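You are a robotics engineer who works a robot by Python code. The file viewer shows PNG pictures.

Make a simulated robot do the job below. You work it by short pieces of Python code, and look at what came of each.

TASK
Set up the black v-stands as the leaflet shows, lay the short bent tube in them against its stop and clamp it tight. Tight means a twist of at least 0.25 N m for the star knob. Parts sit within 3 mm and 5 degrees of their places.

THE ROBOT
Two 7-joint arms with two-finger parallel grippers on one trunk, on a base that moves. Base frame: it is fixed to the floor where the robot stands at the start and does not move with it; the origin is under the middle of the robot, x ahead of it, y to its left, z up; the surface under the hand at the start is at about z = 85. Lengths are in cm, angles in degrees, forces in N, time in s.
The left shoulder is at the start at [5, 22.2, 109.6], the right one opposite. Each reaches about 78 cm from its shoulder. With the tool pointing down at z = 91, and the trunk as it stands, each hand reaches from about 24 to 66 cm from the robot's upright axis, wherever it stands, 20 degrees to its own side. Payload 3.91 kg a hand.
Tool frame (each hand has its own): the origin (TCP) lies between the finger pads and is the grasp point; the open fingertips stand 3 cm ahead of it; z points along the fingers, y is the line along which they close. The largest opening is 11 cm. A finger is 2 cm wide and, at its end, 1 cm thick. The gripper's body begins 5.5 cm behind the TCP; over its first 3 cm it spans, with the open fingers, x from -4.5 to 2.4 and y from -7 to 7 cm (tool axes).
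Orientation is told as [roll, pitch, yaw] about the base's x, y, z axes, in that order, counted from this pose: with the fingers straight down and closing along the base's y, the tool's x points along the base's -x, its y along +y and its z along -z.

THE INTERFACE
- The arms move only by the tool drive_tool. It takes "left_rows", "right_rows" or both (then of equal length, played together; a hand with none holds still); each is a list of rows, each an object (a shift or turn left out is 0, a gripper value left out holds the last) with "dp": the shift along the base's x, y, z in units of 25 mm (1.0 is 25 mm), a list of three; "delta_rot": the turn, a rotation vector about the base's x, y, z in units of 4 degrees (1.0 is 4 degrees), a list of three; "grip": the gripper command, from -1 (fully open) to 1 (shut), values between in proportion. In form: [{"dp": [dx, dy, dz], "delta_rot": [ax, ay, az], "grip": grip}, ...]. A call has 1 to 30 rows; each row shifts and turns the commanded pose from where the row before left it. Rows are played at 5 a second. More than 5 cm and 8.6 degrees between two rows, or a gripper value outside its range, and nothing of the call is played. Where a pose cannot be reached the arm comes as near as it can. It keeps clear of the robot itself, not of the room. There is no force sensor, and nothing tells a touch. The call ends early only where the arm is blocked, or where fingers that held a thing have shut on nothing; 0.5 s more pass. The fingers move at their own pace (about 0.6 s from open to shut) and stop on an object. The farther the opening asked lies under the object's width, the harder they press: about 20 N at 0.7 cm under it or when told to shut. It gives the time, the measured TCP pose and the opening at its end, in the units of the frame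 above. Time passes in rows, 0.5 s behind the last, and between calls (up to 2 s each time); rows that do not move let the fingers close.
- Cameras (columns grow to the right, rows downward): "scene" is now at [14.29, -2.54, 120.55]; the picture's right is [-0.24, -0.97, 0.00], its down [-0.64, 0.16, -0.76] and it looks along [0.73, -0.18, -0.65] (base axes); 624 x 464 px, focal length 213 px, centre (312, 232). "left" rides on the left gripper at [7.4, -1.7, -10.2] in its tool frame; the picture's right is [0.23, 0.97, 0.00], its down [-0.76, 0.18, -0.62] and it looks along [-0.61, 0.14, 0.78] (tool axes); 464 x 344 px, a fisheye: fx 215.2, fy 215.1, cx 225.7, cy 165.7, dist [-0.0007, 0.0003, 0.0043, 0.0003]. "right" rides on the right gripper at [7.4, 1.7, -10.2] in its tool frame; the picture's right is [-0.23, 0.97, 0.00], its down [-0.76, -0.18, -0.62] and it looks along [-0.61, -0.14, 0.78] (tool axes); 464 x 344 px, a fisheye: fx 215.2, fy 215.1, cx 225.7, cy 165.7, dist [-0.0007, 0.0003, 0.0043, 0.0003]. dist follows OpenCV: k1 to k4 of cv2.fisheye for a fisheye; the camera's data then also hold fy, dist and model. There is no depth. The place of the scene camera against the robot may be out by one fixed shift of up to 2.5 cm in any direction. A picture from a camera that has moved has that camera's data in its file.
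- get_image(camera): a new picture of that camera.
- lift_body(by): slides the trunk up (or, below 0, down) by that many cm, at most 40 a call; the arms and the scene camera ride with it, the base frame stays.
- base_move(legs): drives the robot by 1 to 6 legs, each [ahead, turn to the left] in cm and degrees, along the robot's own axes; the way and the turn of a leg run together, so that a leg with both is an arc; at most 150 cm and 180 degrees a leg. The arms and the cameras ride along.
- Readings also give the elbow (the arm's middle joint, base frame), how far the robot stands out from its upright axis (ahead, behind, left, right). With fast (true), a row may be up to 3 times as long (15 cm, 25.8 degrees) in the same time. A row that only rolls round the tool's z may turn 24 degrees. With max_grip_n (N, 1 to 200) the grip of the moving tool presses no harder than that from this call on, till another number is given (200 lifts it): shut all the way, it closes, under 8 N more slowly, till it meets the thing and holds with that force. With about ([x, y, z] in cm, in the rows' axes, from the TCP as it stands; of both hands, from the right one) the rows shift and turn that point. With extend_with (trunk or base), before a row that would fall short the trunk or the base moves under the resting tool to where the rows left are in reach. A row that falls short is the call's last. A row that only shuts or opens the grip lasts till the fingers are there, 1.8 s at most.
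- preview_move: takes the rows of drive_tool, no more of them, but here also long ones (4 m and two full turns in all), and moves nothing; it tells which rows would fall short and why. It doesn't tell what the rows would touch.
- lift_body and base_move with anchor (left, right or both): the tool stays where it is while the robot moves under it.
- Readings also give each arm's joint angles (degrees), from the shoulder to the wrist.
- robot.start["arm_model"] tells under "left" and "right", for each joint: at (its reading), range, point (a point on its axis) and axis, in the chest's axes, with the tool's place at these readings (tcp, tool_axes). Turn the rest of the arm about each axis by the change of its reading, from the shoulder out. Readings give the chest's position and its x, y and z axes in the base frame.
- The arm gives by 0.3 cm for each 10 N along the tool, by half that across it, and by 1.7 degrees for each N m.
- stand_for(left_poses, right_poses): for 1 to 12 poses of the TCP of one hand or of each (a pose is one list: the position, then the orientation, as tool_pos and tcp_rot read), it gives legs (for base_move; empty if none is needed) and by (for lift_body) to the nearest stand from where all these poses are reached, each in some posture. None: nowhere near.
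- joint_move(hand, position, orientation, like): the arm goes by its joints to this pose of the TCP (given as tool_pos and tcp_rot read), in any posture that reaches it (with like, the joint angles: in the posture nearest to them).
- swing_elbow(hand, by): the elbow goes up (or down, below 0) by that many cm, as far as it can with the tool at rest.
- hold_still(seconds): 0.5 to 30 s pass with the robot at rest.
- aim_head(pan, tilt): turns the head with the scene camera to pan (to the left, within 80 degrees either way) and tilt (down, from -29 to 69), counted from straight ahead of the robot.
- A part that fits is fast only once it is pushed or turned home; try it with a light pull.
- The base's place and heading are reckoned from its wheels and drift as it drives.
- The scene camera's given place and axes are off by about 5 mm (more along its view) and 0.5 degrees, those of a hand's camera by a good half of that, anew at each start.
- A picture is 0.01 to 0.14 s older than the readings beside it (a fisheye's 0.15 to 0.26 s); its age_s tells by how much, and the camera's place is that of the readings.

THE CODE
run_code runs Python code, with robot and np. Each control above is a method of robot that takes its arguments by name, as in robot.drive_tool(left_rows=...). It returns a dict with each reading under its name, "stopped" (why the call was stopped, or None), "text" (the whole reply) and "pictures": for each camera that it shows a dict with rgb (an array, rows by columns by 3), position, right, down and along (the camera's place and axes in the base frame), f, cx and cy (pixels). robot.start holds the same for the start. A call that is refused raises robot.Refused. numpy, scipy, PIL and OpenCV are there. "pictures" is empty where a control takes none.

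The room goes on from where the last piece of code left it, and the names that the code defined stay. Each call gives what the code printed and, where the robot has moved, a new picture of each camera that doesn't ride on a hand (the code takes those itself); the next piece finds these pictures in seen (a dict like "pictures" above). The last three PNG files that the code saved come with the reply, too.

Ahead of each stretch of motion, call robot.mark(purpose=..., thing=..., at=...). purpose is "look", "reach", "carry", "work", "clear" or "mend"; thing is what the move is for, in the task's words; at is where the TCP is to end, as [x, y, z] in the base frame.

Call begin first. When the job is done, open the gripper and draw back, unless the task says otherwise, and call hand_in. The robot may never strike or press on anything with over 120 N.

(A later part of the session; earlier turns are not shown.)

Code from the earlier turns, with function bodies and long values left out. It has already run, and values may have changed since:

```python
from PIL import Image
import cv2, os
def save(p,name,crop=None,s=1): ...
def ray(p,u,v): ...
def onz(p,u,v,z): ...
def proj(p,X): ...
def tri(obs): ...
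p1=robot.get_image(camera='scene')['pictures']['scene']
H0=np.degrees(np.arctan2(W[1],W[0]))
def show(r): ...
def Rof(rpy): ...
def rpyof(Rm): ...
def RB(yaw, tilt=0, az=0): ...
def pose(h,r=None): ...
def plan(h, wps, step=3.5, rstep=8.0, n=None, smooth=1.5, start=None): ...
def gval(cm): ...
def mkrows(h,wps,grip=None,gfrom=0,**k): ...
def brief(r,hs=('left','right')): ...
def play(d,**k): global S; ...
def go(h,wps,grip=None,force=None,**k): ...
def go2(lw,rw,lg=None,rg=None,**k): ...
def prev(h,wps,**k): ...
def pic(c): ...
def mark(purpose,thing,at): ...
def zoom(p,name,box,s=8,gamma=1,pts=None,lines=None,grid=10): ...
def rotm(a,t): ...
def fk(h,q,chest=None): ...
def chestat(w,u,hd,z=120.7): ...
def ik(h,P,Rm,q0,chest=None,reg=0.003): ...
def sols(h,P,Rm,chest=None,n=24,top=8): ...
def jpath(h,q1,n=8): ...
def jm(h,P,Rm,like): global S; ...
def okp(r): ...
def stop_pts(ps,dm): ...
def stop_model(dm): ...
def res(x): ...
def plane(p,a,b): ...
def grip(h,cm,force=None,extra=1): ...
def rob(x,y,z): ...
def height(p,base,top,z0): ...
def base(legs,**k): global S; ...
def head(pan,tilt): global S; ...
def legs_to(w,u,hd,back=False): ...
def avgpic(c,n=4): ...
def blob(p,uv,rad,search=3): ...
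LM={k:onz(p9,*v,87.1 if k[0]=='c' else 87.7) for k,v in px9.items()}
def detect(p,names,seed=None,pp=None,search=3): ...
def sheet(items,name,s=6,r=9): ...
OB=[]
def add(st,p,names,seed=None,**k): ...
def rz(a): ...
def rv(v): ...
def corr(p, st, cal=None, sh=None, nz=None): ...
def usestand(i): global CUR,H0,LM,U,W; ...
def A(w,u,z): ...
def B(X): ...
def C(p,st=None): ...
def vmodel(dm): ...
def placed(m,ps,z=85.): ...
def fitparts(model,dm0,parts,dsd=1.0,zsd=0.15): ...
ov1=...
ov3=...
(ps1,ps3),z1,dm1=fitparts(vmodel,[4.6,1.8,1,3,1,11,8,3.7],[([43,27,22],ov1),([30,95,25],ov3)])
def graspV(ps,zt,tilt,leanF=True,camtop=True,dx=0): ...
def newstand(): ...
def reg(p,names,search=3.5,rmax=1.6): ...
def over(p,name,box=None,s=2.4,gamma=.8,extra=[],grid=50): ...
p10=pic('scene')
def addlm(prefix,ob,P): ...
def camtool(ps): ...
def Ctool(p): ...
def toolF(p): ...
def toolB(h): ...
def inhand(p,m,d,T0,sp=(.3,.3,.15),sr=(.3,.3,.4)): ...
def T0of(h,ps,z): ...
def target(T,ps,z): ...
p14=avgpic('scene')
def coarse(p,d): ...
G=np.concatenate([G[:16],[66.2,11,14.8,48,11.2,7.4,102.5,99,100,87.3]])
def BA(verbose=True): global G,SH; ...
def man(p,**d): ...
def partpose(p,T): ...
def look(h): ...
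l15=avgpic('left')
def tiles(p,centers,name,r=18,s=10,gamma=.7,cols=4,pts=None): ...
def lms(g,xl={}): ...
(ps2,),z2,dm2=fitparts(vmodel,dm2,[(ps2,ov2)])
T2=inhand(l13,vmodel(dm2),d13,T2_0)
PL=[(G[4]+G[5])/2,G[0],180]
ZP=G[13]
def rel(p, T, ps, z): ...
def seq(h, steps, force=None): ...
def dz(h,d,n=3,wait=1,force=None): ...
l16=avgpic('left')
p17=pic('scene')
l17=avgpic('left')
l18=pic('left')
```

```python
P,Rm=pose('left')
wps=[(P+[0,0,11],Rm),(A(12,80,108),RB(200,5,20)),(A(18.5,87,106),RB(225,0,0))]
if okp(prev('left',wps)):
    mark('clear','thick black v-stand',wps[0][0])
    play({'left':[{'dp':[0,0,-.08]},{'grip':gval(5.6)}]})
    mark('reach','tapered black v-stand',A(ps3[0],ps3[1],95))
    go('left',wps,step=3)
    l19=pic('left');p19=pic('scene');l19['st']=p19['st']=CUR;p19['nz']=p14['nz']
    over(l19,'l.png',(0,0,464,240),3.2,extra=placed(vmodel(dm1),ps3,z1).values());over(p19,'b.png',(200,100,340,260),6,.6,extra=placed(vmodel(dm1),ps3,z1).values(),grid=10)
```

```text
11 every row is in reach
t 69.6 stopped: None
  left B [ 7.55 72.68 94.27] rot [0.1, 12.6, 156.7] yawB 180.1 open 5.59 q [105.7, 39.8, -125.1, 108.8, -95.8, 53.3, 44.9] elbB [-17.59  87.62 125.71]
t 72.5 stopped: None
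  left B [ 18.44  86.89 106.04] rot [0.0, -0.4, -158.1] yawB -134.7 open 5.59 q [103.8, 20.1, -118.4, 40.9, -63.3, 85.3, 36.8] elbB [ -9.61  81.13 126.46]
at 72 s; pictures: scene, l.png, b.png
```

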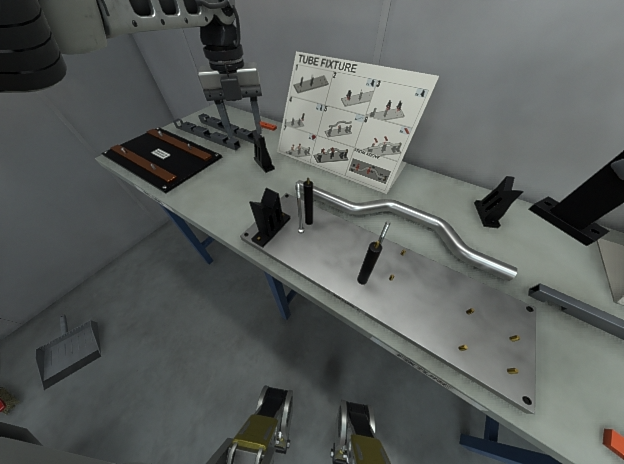

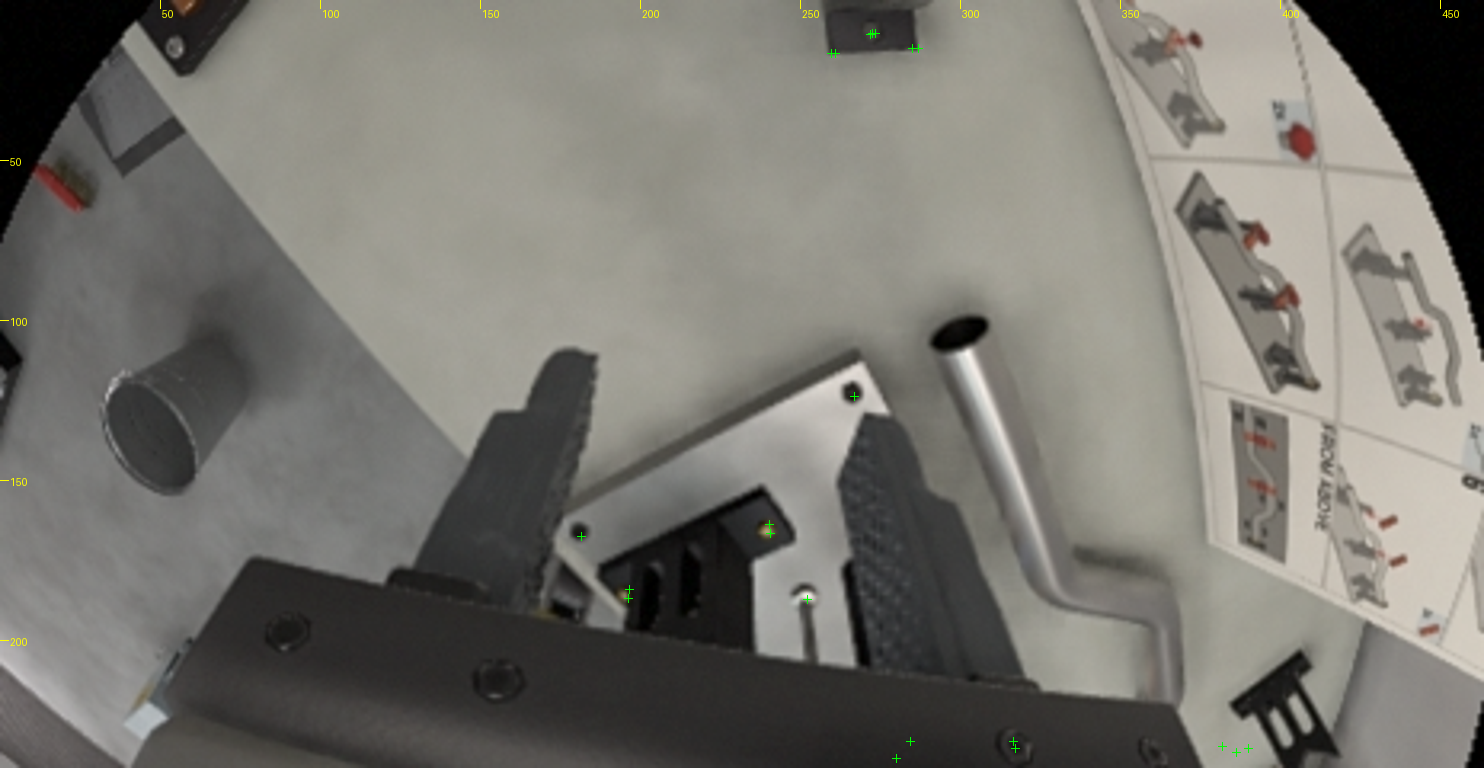

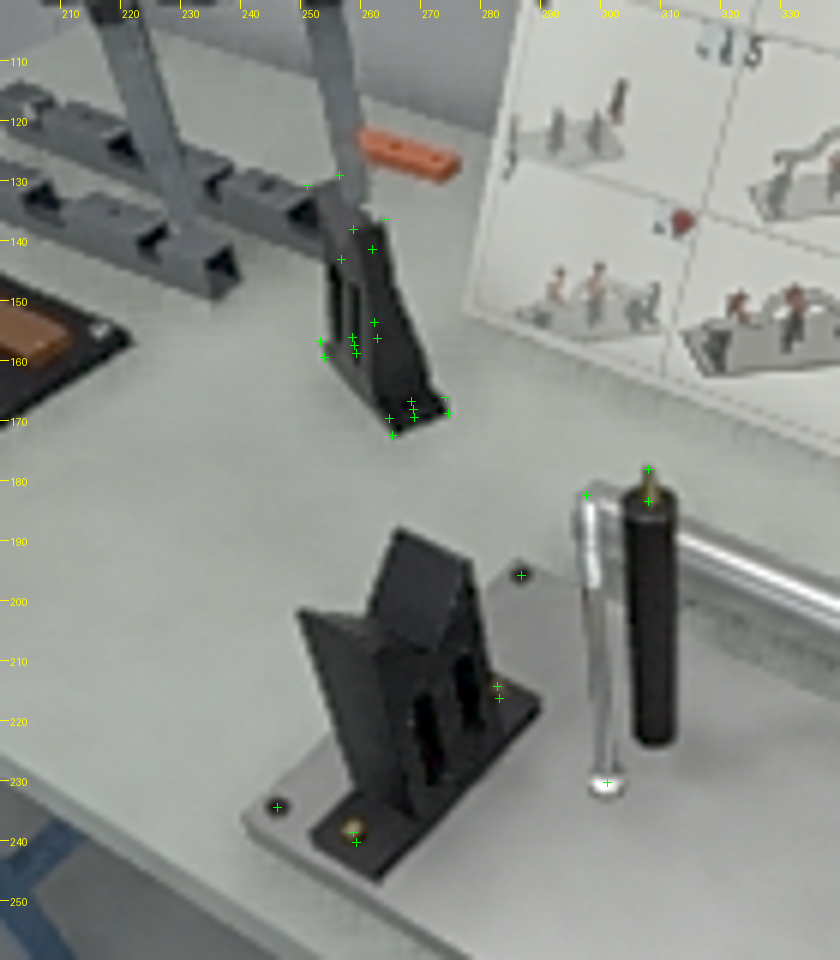

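```python
l19=avgpic('left');reg(l19,['cBL','cFL'],2)
def rect(p,o,ex,ey,nx,ny,name=None,gamma=1):
    q=C(p);xx,yy=np.meshgrid((np.arange(nx)+.5)/nx,(np.arange(ny)+.5)/ny)
    X=np.array(o)+xx[...,None]*np.array(ex)+yy[...,None]*np.array(ey);uv=proj(q,X).astype(np.float32)-.5
    im=cv2.remap(p['rgb'].astype(np.float32),uv[...,0],uv[...,1],cv2.INTER_CUBIC);im=(np.clip(im/255,0,1)**gamma*255).astype(np.uint8)
    if name: Image.fromarray(im).save(name)
    return im
rect(l19,[52,96.5,112],[0,-44,0],[-13.6,0,-27],1500,1030,'a.png',.8)
zoom(l19,'b.png',(375,195,430,250),14,.5)
for hd in(-25,-38):
    ch=chestat(-26.6,39.2,hd);print('==',hd)
    for n,(P,Rm) in dict(v3=graspV(ps3,94.8,0),v3up=graspV(ps3,102,0),mpl=graspV([14.8,42.8,0],96.8,0),mup=graspV([17,45,0],114,0),v1=graspV(ps1,94.8,20),rpl=graspV([8.8,27.8,0],96.5,20)).items():
        print(n);o=sols('left',P,Rm,ch,n=5,top=2)
```

```text
== -25
v3
4 26 [  28.   76.  -11.   35. -111.   89.   42.] elb [  4.  81. 115.]
0 21 [  98.   82. -126.   35.  -65.   75.   42.] elb [  5.  81. 120.]
v3up
0 27 [ 114.   85. -119.   38.  -85.   88.   45.] elb [  4.  82. 122.]
4 20 [-46.  97.  32.  38. -76.  85.  45.] elb [  4.  82. 123.]
mpl
0 21 [ 109.   52. -123.  123.  -90.   69.   92.] elb [ 14.  70. 126.]
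4 0 [-66. 130.  51. 123. -88.  65.  92.] elb [ 14.  69. 128.]
mup
0 25 [ 132.   57. -115.  116.  -66.   90.   80.] elb [ 10.  73. 132.]
4 19 [-47. 124.  64. 116. -65.  90.  79.] elb [ 10.  73. 132.]
v1
none
rpl
0 26 [  99.   16. -112.  118. -107.   81.  130.] elb [ 16.  51. 125.]
1 0 [ 139.  -18. -147.  118.  -74.   27.  130.] elb [  1.  40. 141.]
== -38
v3
0 33 [  93.  101. -114.   36.  -73.   77.   38.] elb [  6.  79. 120.]
2 5 [ 131.   75.  120.   36. -157.  -66. -167.] elb [ 13.  73. 124.]
v3up
4 37 [ 14. 108. -74.  39. -30.  73.  30.] elb [  8.  77. 128.]
1 36 [-21. 111. -75.  39.   7.  71.  18.] elb [ 11.  74. 129.]
mpl
0 10 [ 108.   77. -121.  134.  -97.   77.   95.] elb [ 15.  71. 122.]
4 10 [-55. 107.  40. 134. -94.  71.  96.] elb [ 15.  70. 125.]
mup
4 14 [-33. 103.  56. 126. -68. 101.  85.] elb [ 13.  73. 127.]
1 12 [ 135.   79. -111.  126.  -69.  103.   87.] elb [ 13.  73. 126.]
v1
0 16 [  95.   23. -131.   41.  -77.   64.   80.] elb [ 19.  44. 122.]
3 10 [  83.  -13.   95.   41. -102.  -65. -143.] elb [ 11.  32. 117.]
rpl
1 15 [ 115.   22. -130.  129. -103.   68.  143.] elb [ 17.  45. 132.]
0 15 [ 100.   31. -114.  129. -109.   85.  138.] elb [ 20.  48. 124.]
at 72 s; pictures: a.png, b.png
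```

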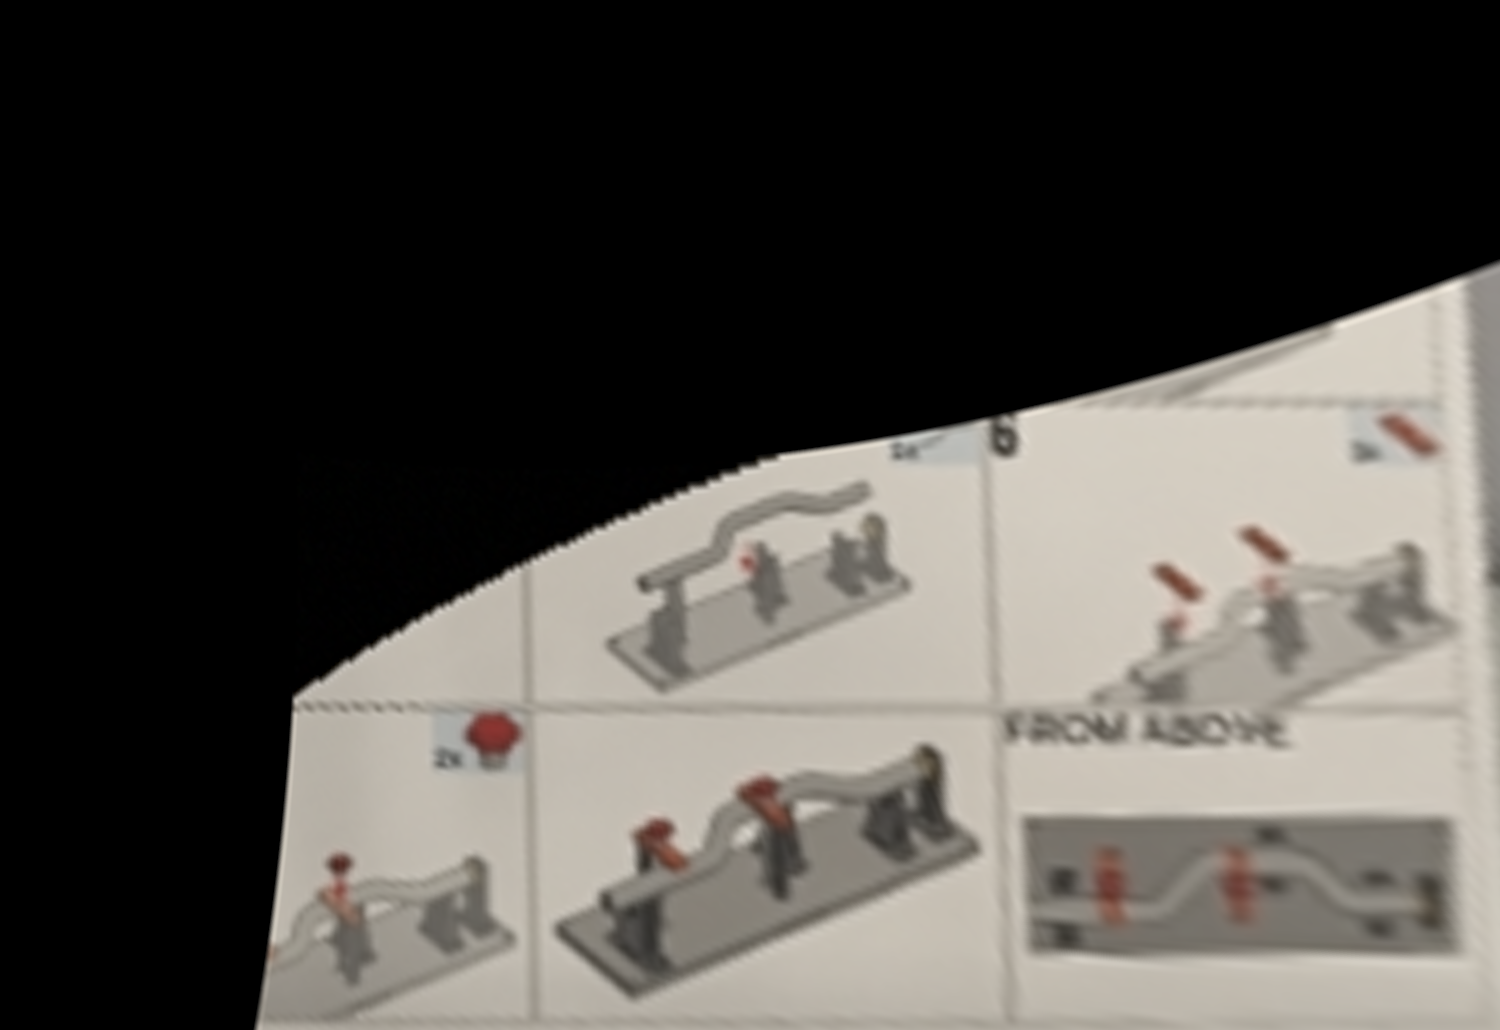

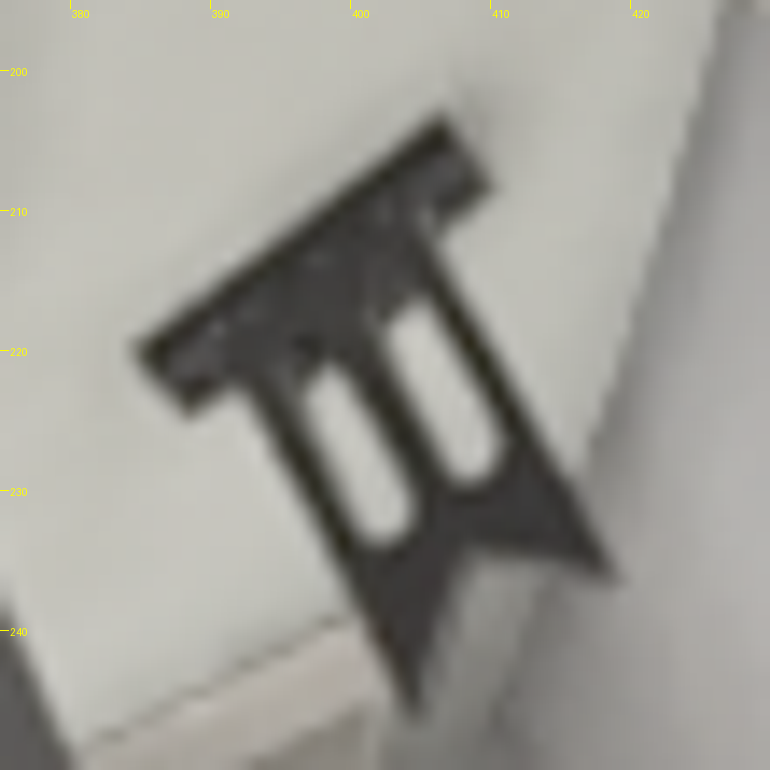

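```python
man(l19,cBL=blob(l19,(266.3,122.5),4,1),cFL=blob(l19,(181,166),3,1));print(OB[-1][2])
ov1+=[(l19,dict(fNL0=(384,219.8),fFL0=(406.7,202.7),fNR1=(388.5,225.2),fFR1=(410.5,208.3))),(p10,dict(tFL=(253.3,188.8),tFR=(258,187),tNR=(267.5,193.5),fNL0=(269,227.3),fNR0=(277.7,222.3),fFL0=(254.3,214.8)))]
mark('reach','tapered black v-stand',A(ps3[0],ps3[1],95))
base([[0,-60]],anchor='left');head(36,48);newstand()
p20=avgpic('scene');l20=avgpic('left');r20=avgpic('right')
over(p20,'a.png');over(l20,'l.png',(0,0,464,240),3.2);over(r20,'r.png',(0,0,464,240),3.2)
```

```text
{'cBL': array([266.46, 122.8 ]), 'cFL': array([181.24, 166.22])}
base [-26.79  38.53   0.  ] -36.0 [42.9, 29.3, 75.1, 57.9]
t 81.6 stopped: None
  left B [ 19.24  86.25 106.04] rot [-0.2, 0.0, -158.8] yawB -135.4 open 5.59 q [117.5, 127.5, -86.5, 92.9, -106.8, 115.8, 41.6] elbB [ -7.14  82.97 113.08]
  right B [-14.62  -8.87 117.1 ] rot [0.0, 24.5, 155.6] yawB 179.0 open 3.19 q [59.6, 76.5, -25.6, 119.3, -81.2, 99.0, 6.2] elbB [-46.55  -9.54 118.25]
at 83 s; pictures: scene, a.png, l.png, r.png
```

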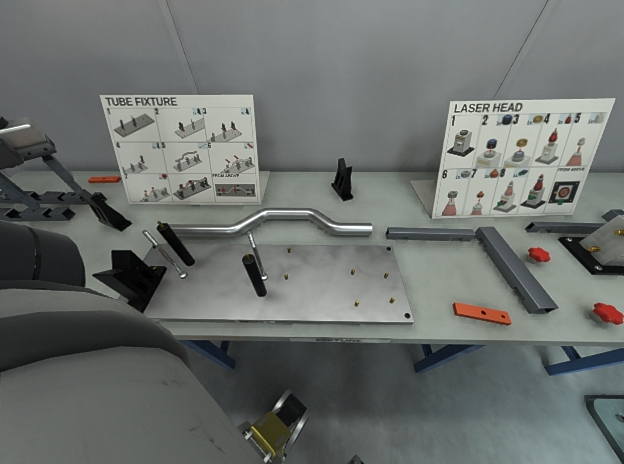

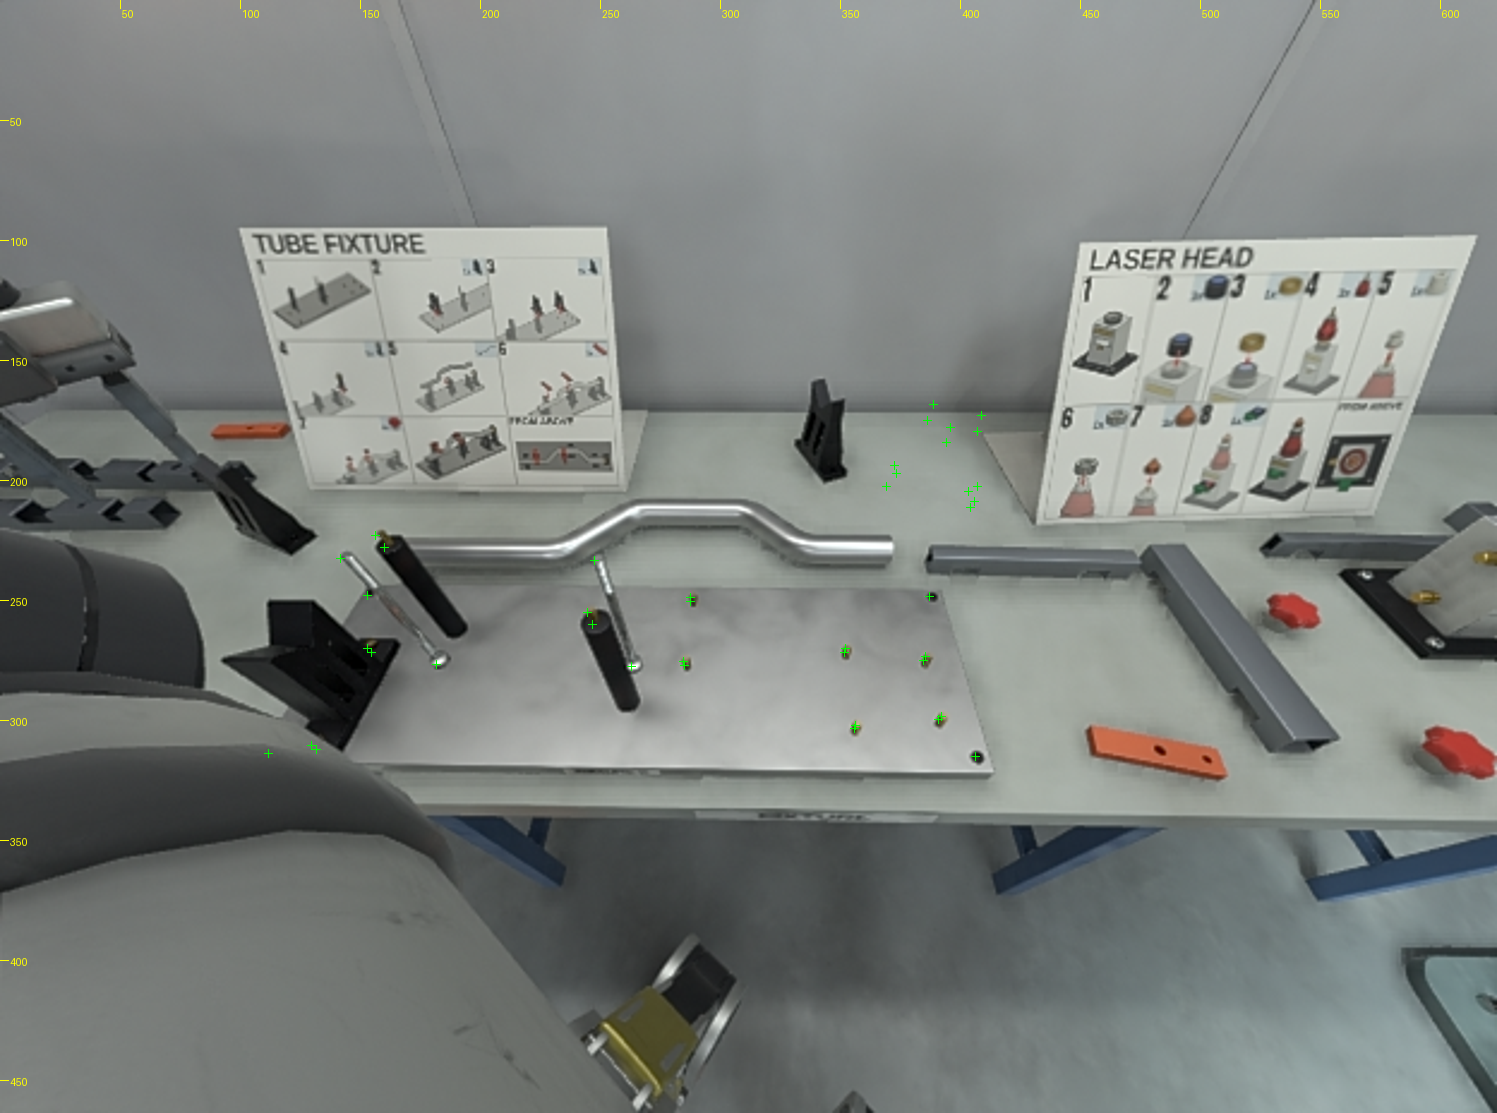

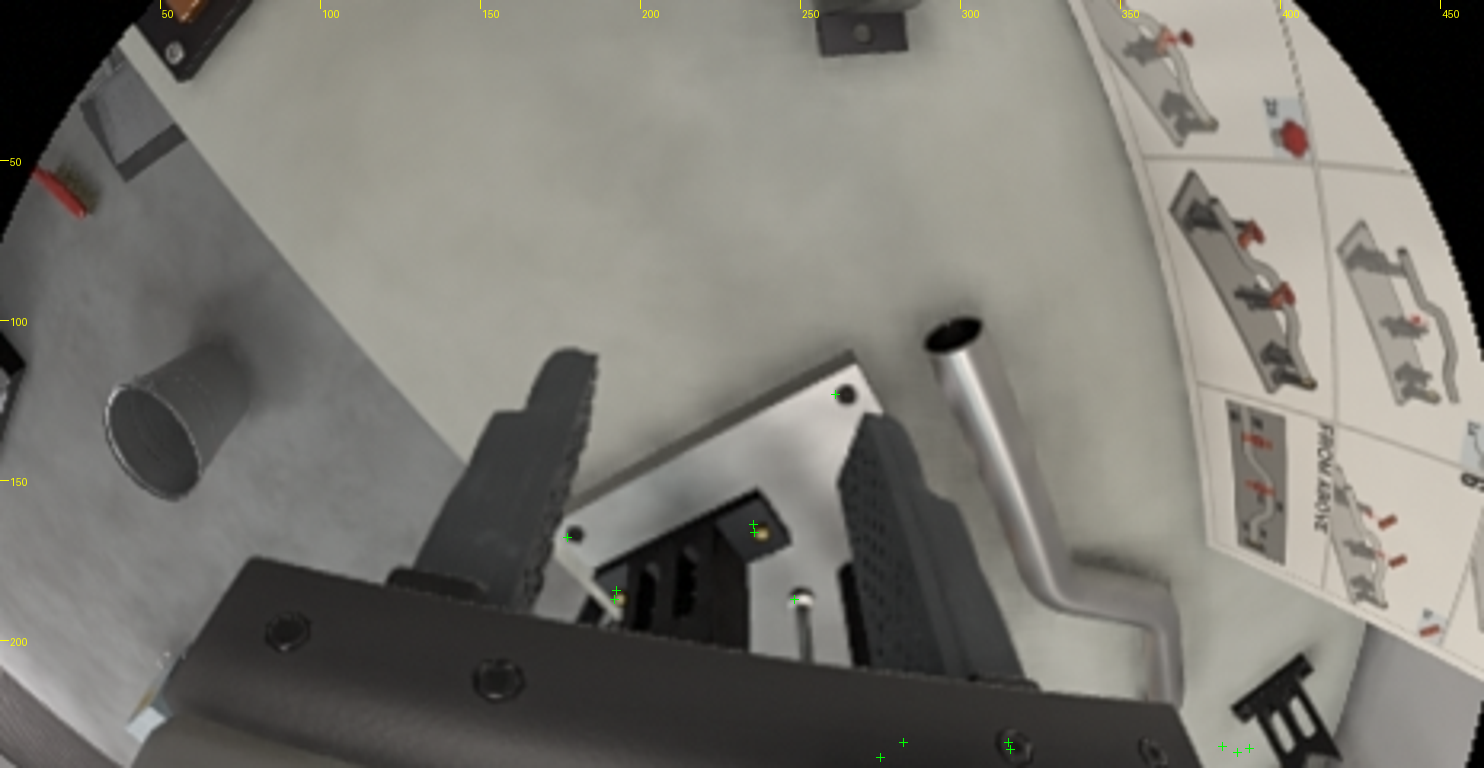

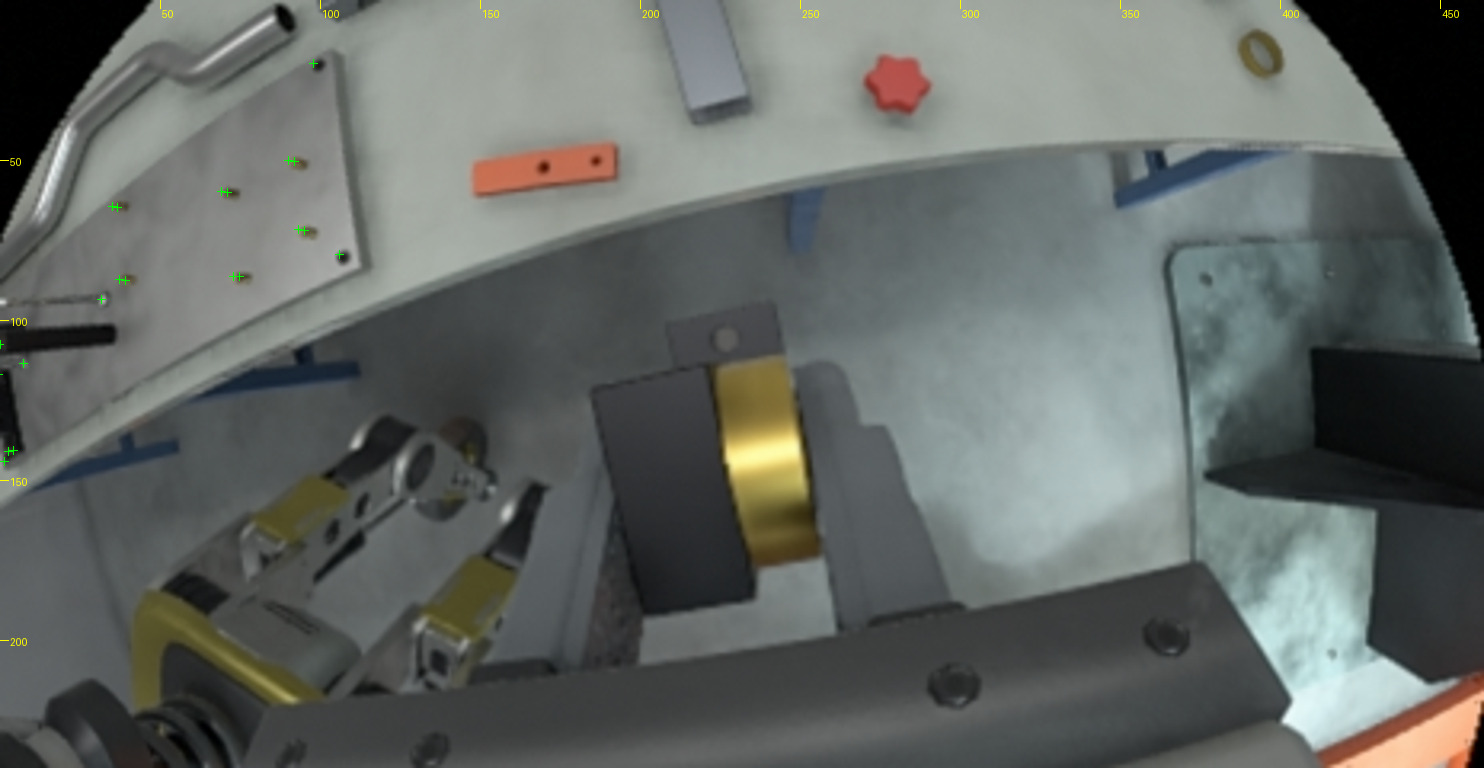

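```python
rp=['Mf','Mb','Rf','Rb','Sf','Sb','cFR','cBR']
reg(p20,rp,2.5);reg(r20,rp,2.5);man(l20,cBL=blob(l20,(264.5,123.3),4,1),cFL=blob(l20,(179.7,167.2),3,1),Lbt=(238,166.8))
BA(False)
ov3+=[(l20,dict(hN=(269.5,10.3),fNL1=(255.8,17.8),fNR1=(283.7,15.8)))]
(ps1,ps3),z1,dm1=fitparts(vmodel,dm1,[(ps1,ov1),(ps3,ov3)])
Pg,Rg=graspV(ps3,94.9,0)
wps=[(Pg+[0,0,7],Rg)]
if okp(prev('left',wps)):
    go('left',wps,step=2.5)
```

```text
scene {'Mf': [1.1, -0.5], 'Mb': [1.3, -0.6], 'Rf': [0.7, 0.3], 'Rb': [1.2, 0.1], 'Sf': [1.0, 0.6], 'Sb': [1.3, 0.5], 'cFR': [1.1, 0.7], 'cBR': [1.6, 0.5]}
right {'Mf': [0.6, 0.3], 'Mb': [1.3, -0.3], 'Rf': [1.4, 0.4], 'Rb': [1.4, 0.3], 'Sf': [1.5, 0.7], 'Sb': [1.6, 0.6], 'cFR': [1.4, 0.9], 'cBR': [2.0, 0.5]}
stand [ 41.38 -17.44 -24.03] rms [0.46, 0.68, 0.62, 0.94, 0.48, 0.21, 0.4, 0.36] nz [-0.    0.   -0.01 -0.01 -0.01 -0.02]
poses [[44.76 27.63 23.44]
 [29.61 94.76 66.35]] z 85.34 dm [ 4.52  1.78  0.91  2.7   0.88 10.83  8.    3.62] 
res px [-0.   0.  -0.1  0.4 -0.4 -0.2  0.1  0.1 -0.3  0.3  0.2  0.1 -0.1  0.   0.4  0.1  0.1  0.3  0.1  0.3  0.6 -0.3 -0.   0.1  0.5 -0.4  0.2  0.2 -0.1
  0.2  0.1  0.3  0.2  0.  -0.2  0.2 -0.2  0.2 -0.2  0.   0.1 -0.  -0.1  0.2  0.3 -0.1 -0.1 -0.1  0.2 -0.4 -0.1  0.  -0.   0.3  0.1  0.1  0.2  0.2
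 -0.2  0.2  0.   0.4 -0.1  0.3 -0.4  0.3 -0.3  0.  -0.3  0.5 -0.  -0.4  0.1  0.  -0.4 -0.  -0.5  0.6  0.4  0.1  1.3 -0.3  0.   0.5]
6 every row is in reach
t 85.0 stopped: None
  left B [ 29.42  94.76 101.71] rot [0.1, 0.0, -137.6] yawB -113.6 open 5.59 q [104.2, 101.4, -95.3, 40.9, -98.2, 93.6, 41.1] elbB [  4.54  80.85 119.46]
at 85 s; pictures: scene
```

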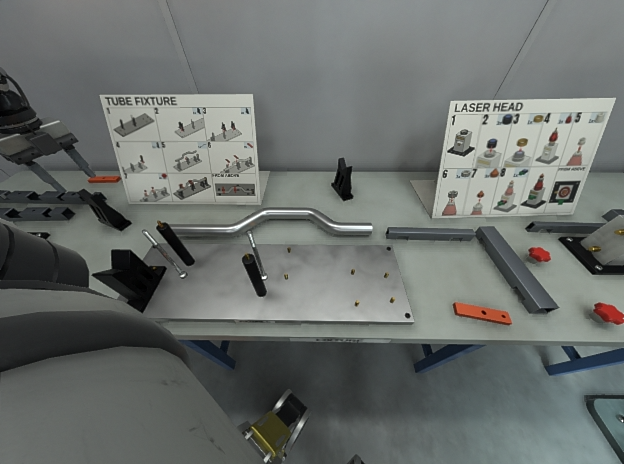

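```python
l21=avgpic('left');l21['st']=CUR
over(l21,'l.png',(0,0,464,240),3.2,extra=placed(vmodel(dm1),ps3,z1).values());zoom(l21,'a.png',(180,55,260,160),10,.5)
p21=avgpic('scene');p21['st']=CUR;p21['nz']=p20['nz']
# taper height from the head camera's earlier edge-on view
q=C(p1);zoom(p1,'b.png',(505,232,550,292),16,.5,pts=[proj(q,rz(ps1[2])@np.array([-dm1[3],s_*dm1[4],h_])+[ps1[0],ps1[1],z1]) for s_ in(1,-1) for h_ in range(1,12)])
```

```text
at 85 s; pictures: l.png, a.png, b.png
```

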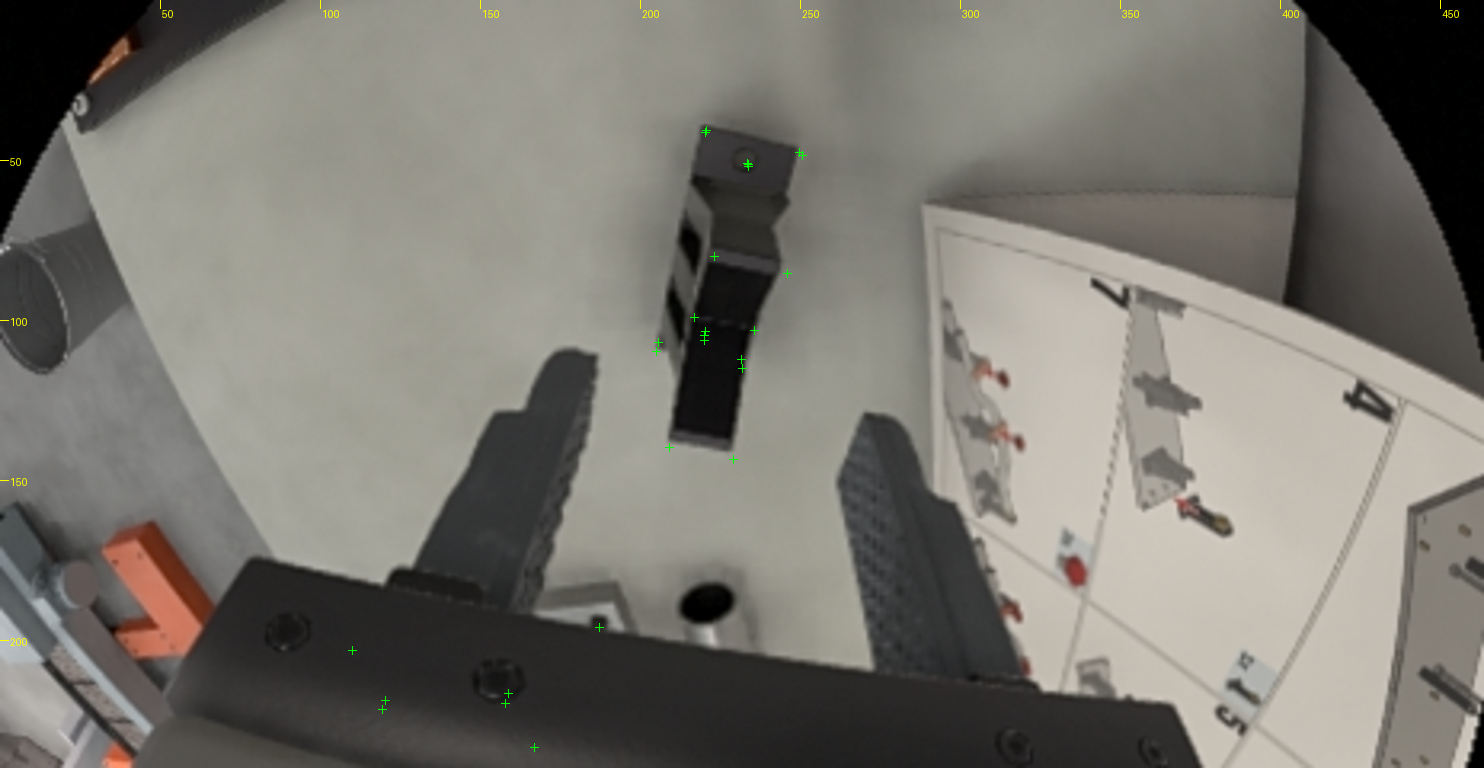

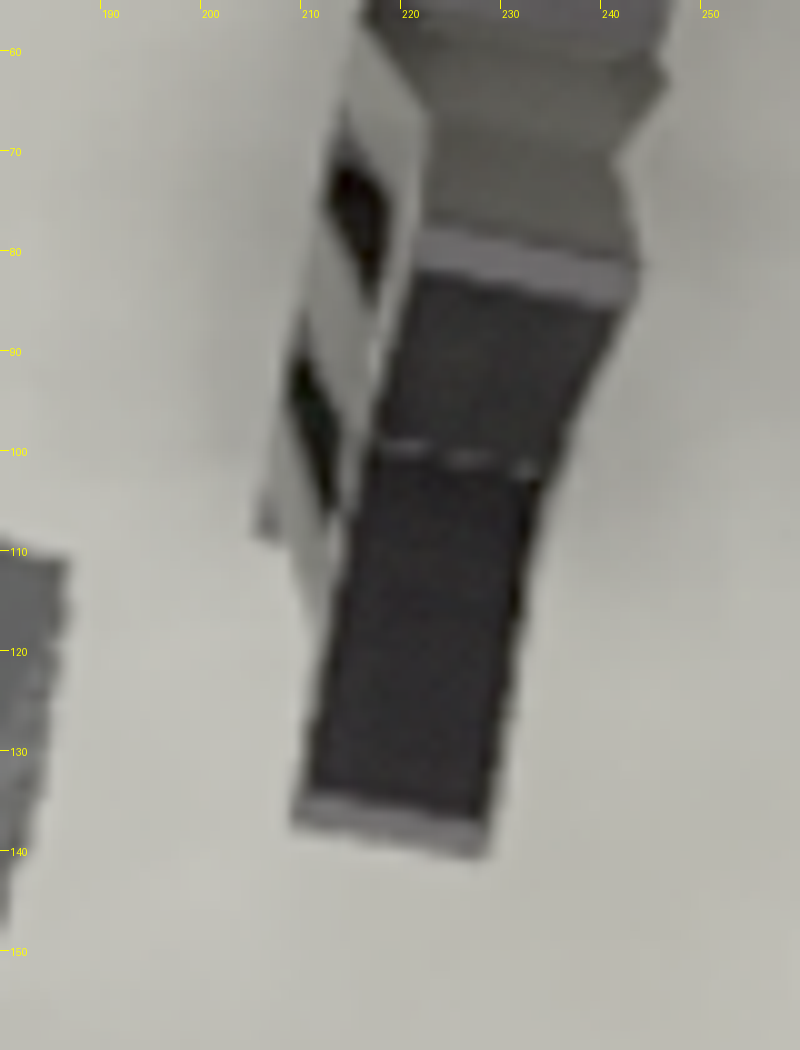

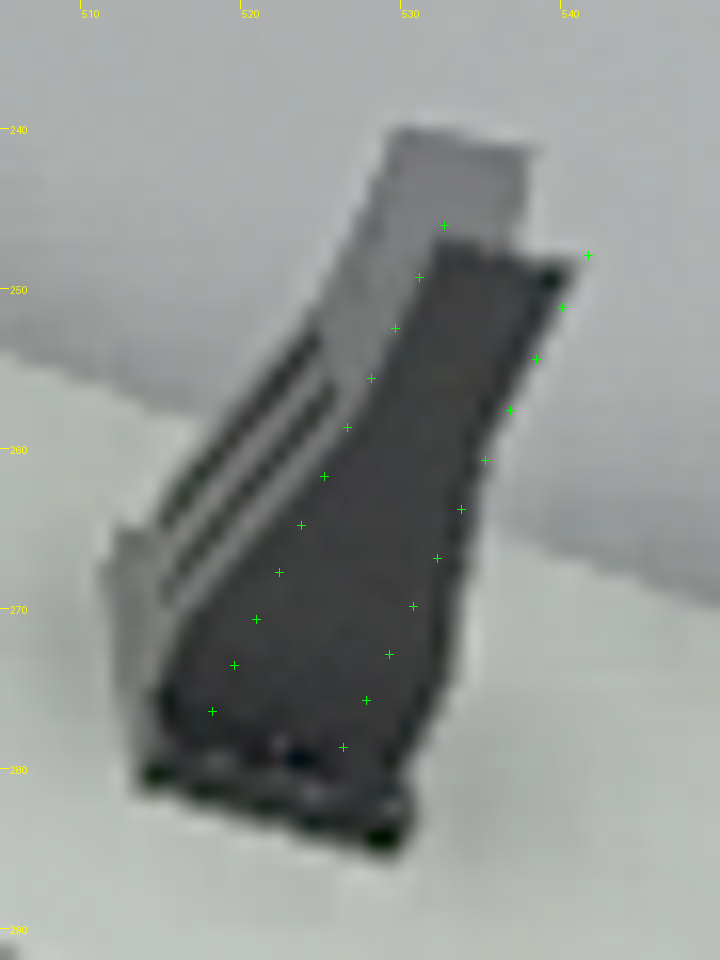

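```python
man(l21,cBL=(187.3,195))
ov3+=[(l21,dict(tFL=(221.7,77.2),tFR=(244.2,81),tNL=(208.8,137.7),tNR=(229,141),vL=(216.3,99),vR=(235,102.3),fFL1=(219.3,38.7),fFR1=(249.8,46),hF=(232.8,49.8)))]
addlm('v3',ov3,placed(vmodel(dm1),ps3,z1));BA(False)
(ps1,ps3),z1,dm1=fitparts(vmodel,dm1,[(ps1,ov1),(ps3,ov3)])
q=C(l21)
for sy,uv in((1,(222.8,67)),(-1,(241.3,70.7))):
    hs=np.linspace(4,10,61);e=[np.linalg.norm(proj(q,rz(ps3[2])@np.array([dm1[3],sy*dm1[4],h_])+[ps3[0],ps3[1],z1])-uv) for h_ in hs];print(hs[np.argmin(e)],min(e))
over(l21,'a.png',(195,30,265,145),9,.5,extra=placed(vmodel(dm1),ps3,z1).values(),grid=10)
```

```text
stand [ 41.45 -17.45 -23.93] rms [0.68, 0.63, 0.98, 0.46, 0.21, 0.4, 0.47, 0.29] nz [ 0.    0.05 -0.01 -0.05 -0.03  0.01]
poses [[44.81 27.64 23.35]
 [29.64 94.86 67.19]] z 85.3 dm [ 4.58  1.78  0.92  2.73  0.87 10.81  8.47  3.68] 
res px [ 0.   0.1 -0.   0.4 -0.5 -0.4  0.1  0.1 -0.3  0.3  0.3  0.2 -0.   0.1  0.4  0.   0.1  0.2  0.1  0.2  0.6 -0.3 -0.1  0.1  0.5 -0.2  0.1  0.3 -0.2
  0.3  0.1  0.3  0.3  0.  -0.1  0.2 -0.2  0.3 -0.2  0.1  0.1  0.1 -0.   0.1  0.3 -0.1  0.2 -0.3  0.1 -0.4  0.1 -0.1 -0.   0.2  0.   0.1  0.2  0.4
 -0.1  0.2  0.1  0.5 -0.2  0.2 -0.1  0.1 -0.1 -0.2 -0.1  0.4 -0.3 -0.4 -0.1  0.  -0.8 -0.  -0.4  0.4  0.2 -0.2  1.3 -0.3 -0.   0.1  0.1 -0.3  0.2
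  0.8  0.1 -0.2 -0.4  0.2 -0.2 -0.3  0.1  0.2 -0.   0.5 -0.1 -0.1  0.  -0.2]
7.300000000000001 0.11722035976247816
7.1 0.25124829962525724
at 85 s; pictures: a.png
```

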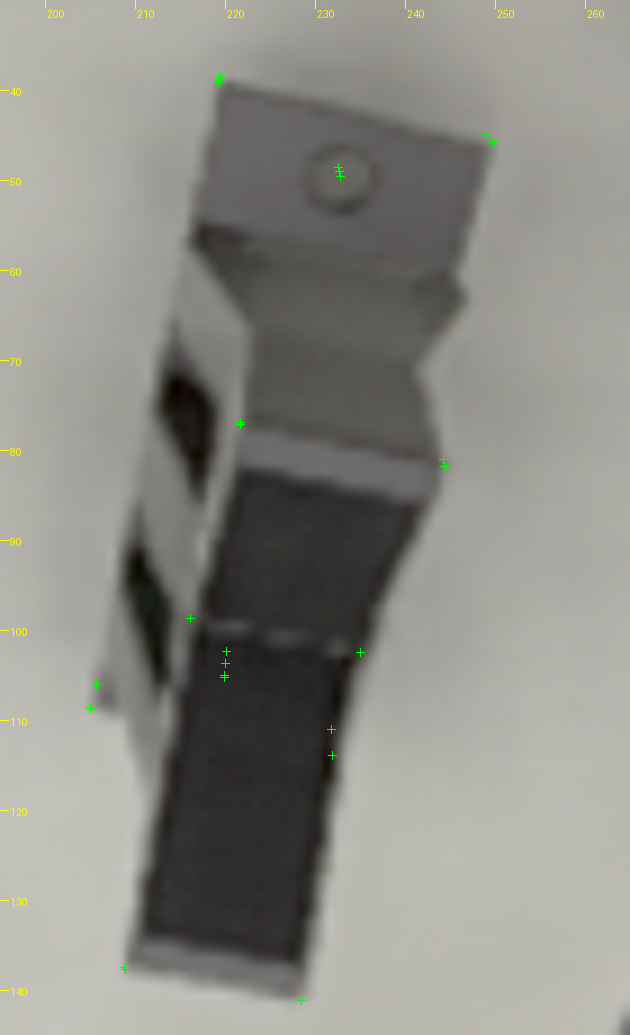

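```python
def relT(p,Pb,Rb):
    Pf,Rf=toolF(p);Q=rz(H0);P,Rm=p['tool']
    return P+Q@(B(Pb)-Pf),Rb@Rf.T@Q.T@Rm
Pg,Rg=relT(l21,*graspV(ps3,z1+10.1,0))
mark('reach','tapered black v-stand',Pg)
go('left',[(Pg,Rg)],grip=4,step=2)
grip('left',0)
```

```text
t 86.3 stopped: None
  left B [29.58 94.95 95.61] rot [-0.1, 0.0, -137.1] yawB -113.2 open 3.98 q [104.2, 99.7, -116.2, 37.2, -81.7, 80.9, 39.7] elbB [  5.39  80.04 118.7 ]
t 87.0 stopped: None
  left B [29.65 95.04 95.47] rot [-0.1, 0.1, -136.7] yawB -112.8 open 1.78 q [104.2, 99.6, -116.3, 37.1, -81.6, 80.7, 40.2] elbB [  5.39  80.04 118.7 ]
at 87 s; pictures: scene
```

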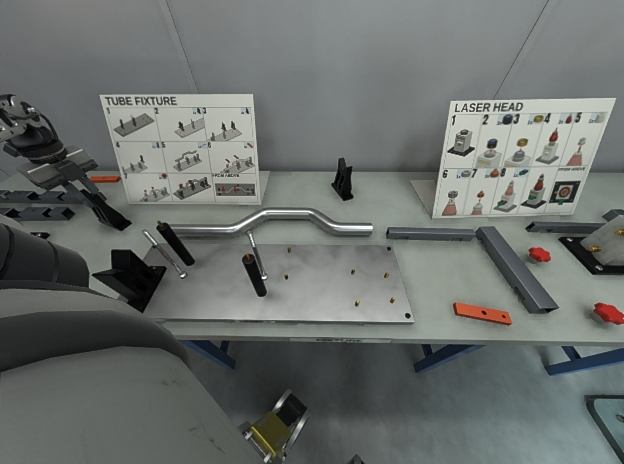

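```python
l22=avgpic('left');l22['st']=CUR
over(l22,'a.png',(185,45,285,210),6.5,.5,extra=placed(vmodel(dm1),ps3,z1).values(),grid=10)
T3_0=T0of('left',ps3,z1);print(T3_0)
```

```text
(array([-0.19,  0.08, 10.17]), array([[ 1.,  0.,  0.],
       [ 0., -1., -0.],
       [ 0.,  0., -1.]]))
at 87 s; pictures: a.png
```

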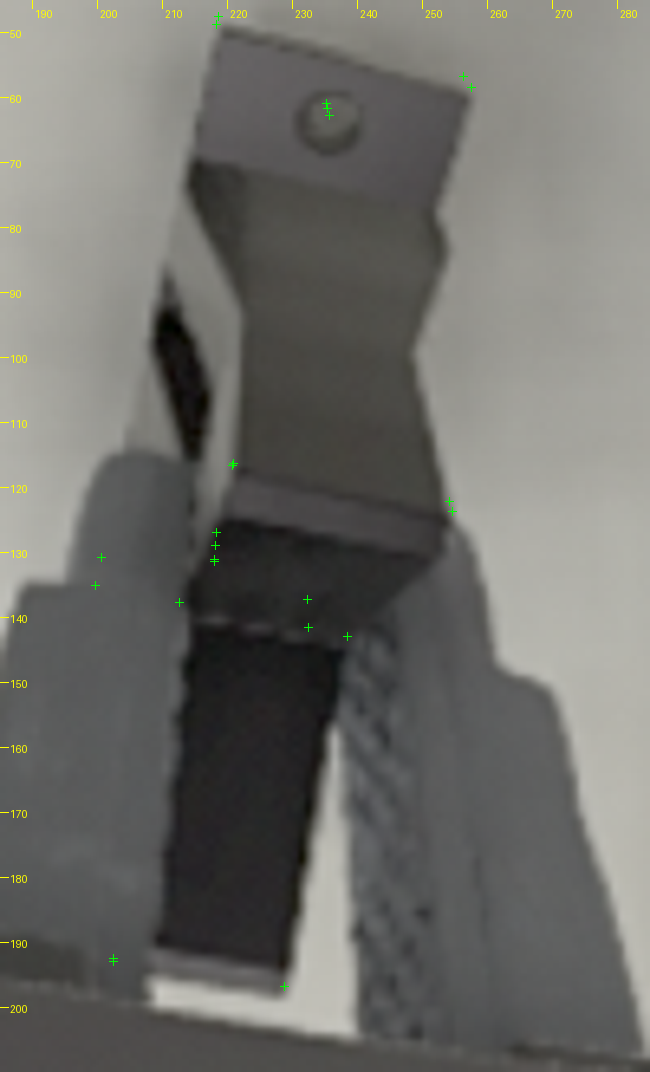

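```python
d22=dict(fFL1=(218.5,49.2),fFR1=(257.6,59.3),hF=(235.5,63.9),tFL=(221.5,117.3),tFR=(254.6,124),tNR=(229,198.5),vR=(238.5,144.6))
T3=inhand(l22,vmodel(dm1),d22,T3_0);print(T3)
PM=[(G[6]+G[7])/2,G[1],0];ZP=G[13];print(PM,ZP)
P,Rm=pose('left')
wps=[(P+[0,0,5],Rm),target(T3,[27,86,55],95),target(T3,[25,52,8],95),target(T3,[20,42.5,0],94.5),target(T3,PM,93),target(T3,PM,ZP+2.2)]
if okp(prev('left',wps,step=3,smooth=1.2)):
    mark('carry','tapered black v-stand',target(T3,PM,ZP)[0])
    go('left',wps,step=3,smooth=1.2)
```

```text
inhand corr [-0.05  0.11  0.06  0.09  0.32 -0.1 ] res [-0.2  0.5  0.1 -0.1  0.2 -0.3 -0.5 -0.2  0.4  0.6 -0.  -0.2  0.2 -0.5]
(array([-0.24, -0.03, 10.11]), array([[ 1.  ,  0.  ,  0.01],
       [ 0.  , -1.  , -0.  ],
       [ 0.01,  0.  , -1.  ]]))
[np.float64(14.779622707848242), np.float64(42.81956243348986), 0] 87.08575400498255
25 every row is in reach
t 92.5 stopped: None
  left B [14.77 42.63 99.37] rot [0.0, 0.4, 156.2] yawB 180.1 open 1.78 q [91.7, 74.4, -97.0, 133.1, -93.8, 85.7, 94.5] elbB [ 14.55  71.46 120.78]
at 92 s; pictures: scene
```

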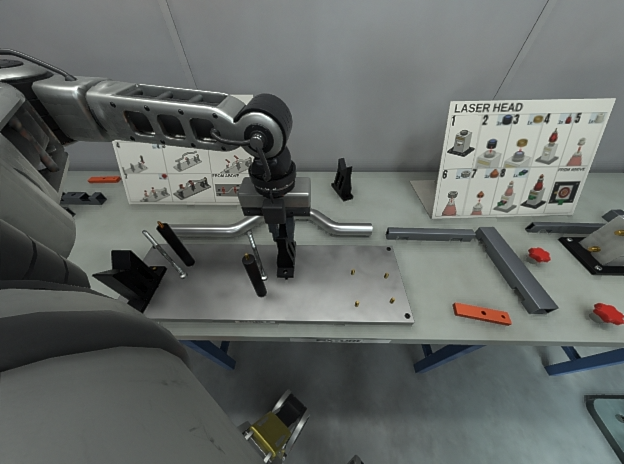

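```python
l23=avgpic('left');p23=avgpic('scene');l23['st']=p23['st']=CUR;p23['nz']=p20['nz']
over(l23,'l.png',(0,0,464,240),3.2)
q=C(l23);ks=['Mbt','studM','nutM','postM','Rb','Sb','cBR','postL']
tiles(l23,[proj(q,LM[k]) for k in ks],'a.png',pts=[proj(q,v) for v in LM.values()])
Pq,eq=partpose('left',T3);print(Pq,eq)
over(p23,'b.png',(235,205,320,300),10,.6,extra=placed(vmodel(dm1),[Pq[0],Pq[1],eq[2]],Pq[2]).values(),grid=10)
```

```text
[14.6  42.66 89.26] [-0.01  0.01 -0.01]
at 92 s; pictures: l.png, a.png, b.png
```

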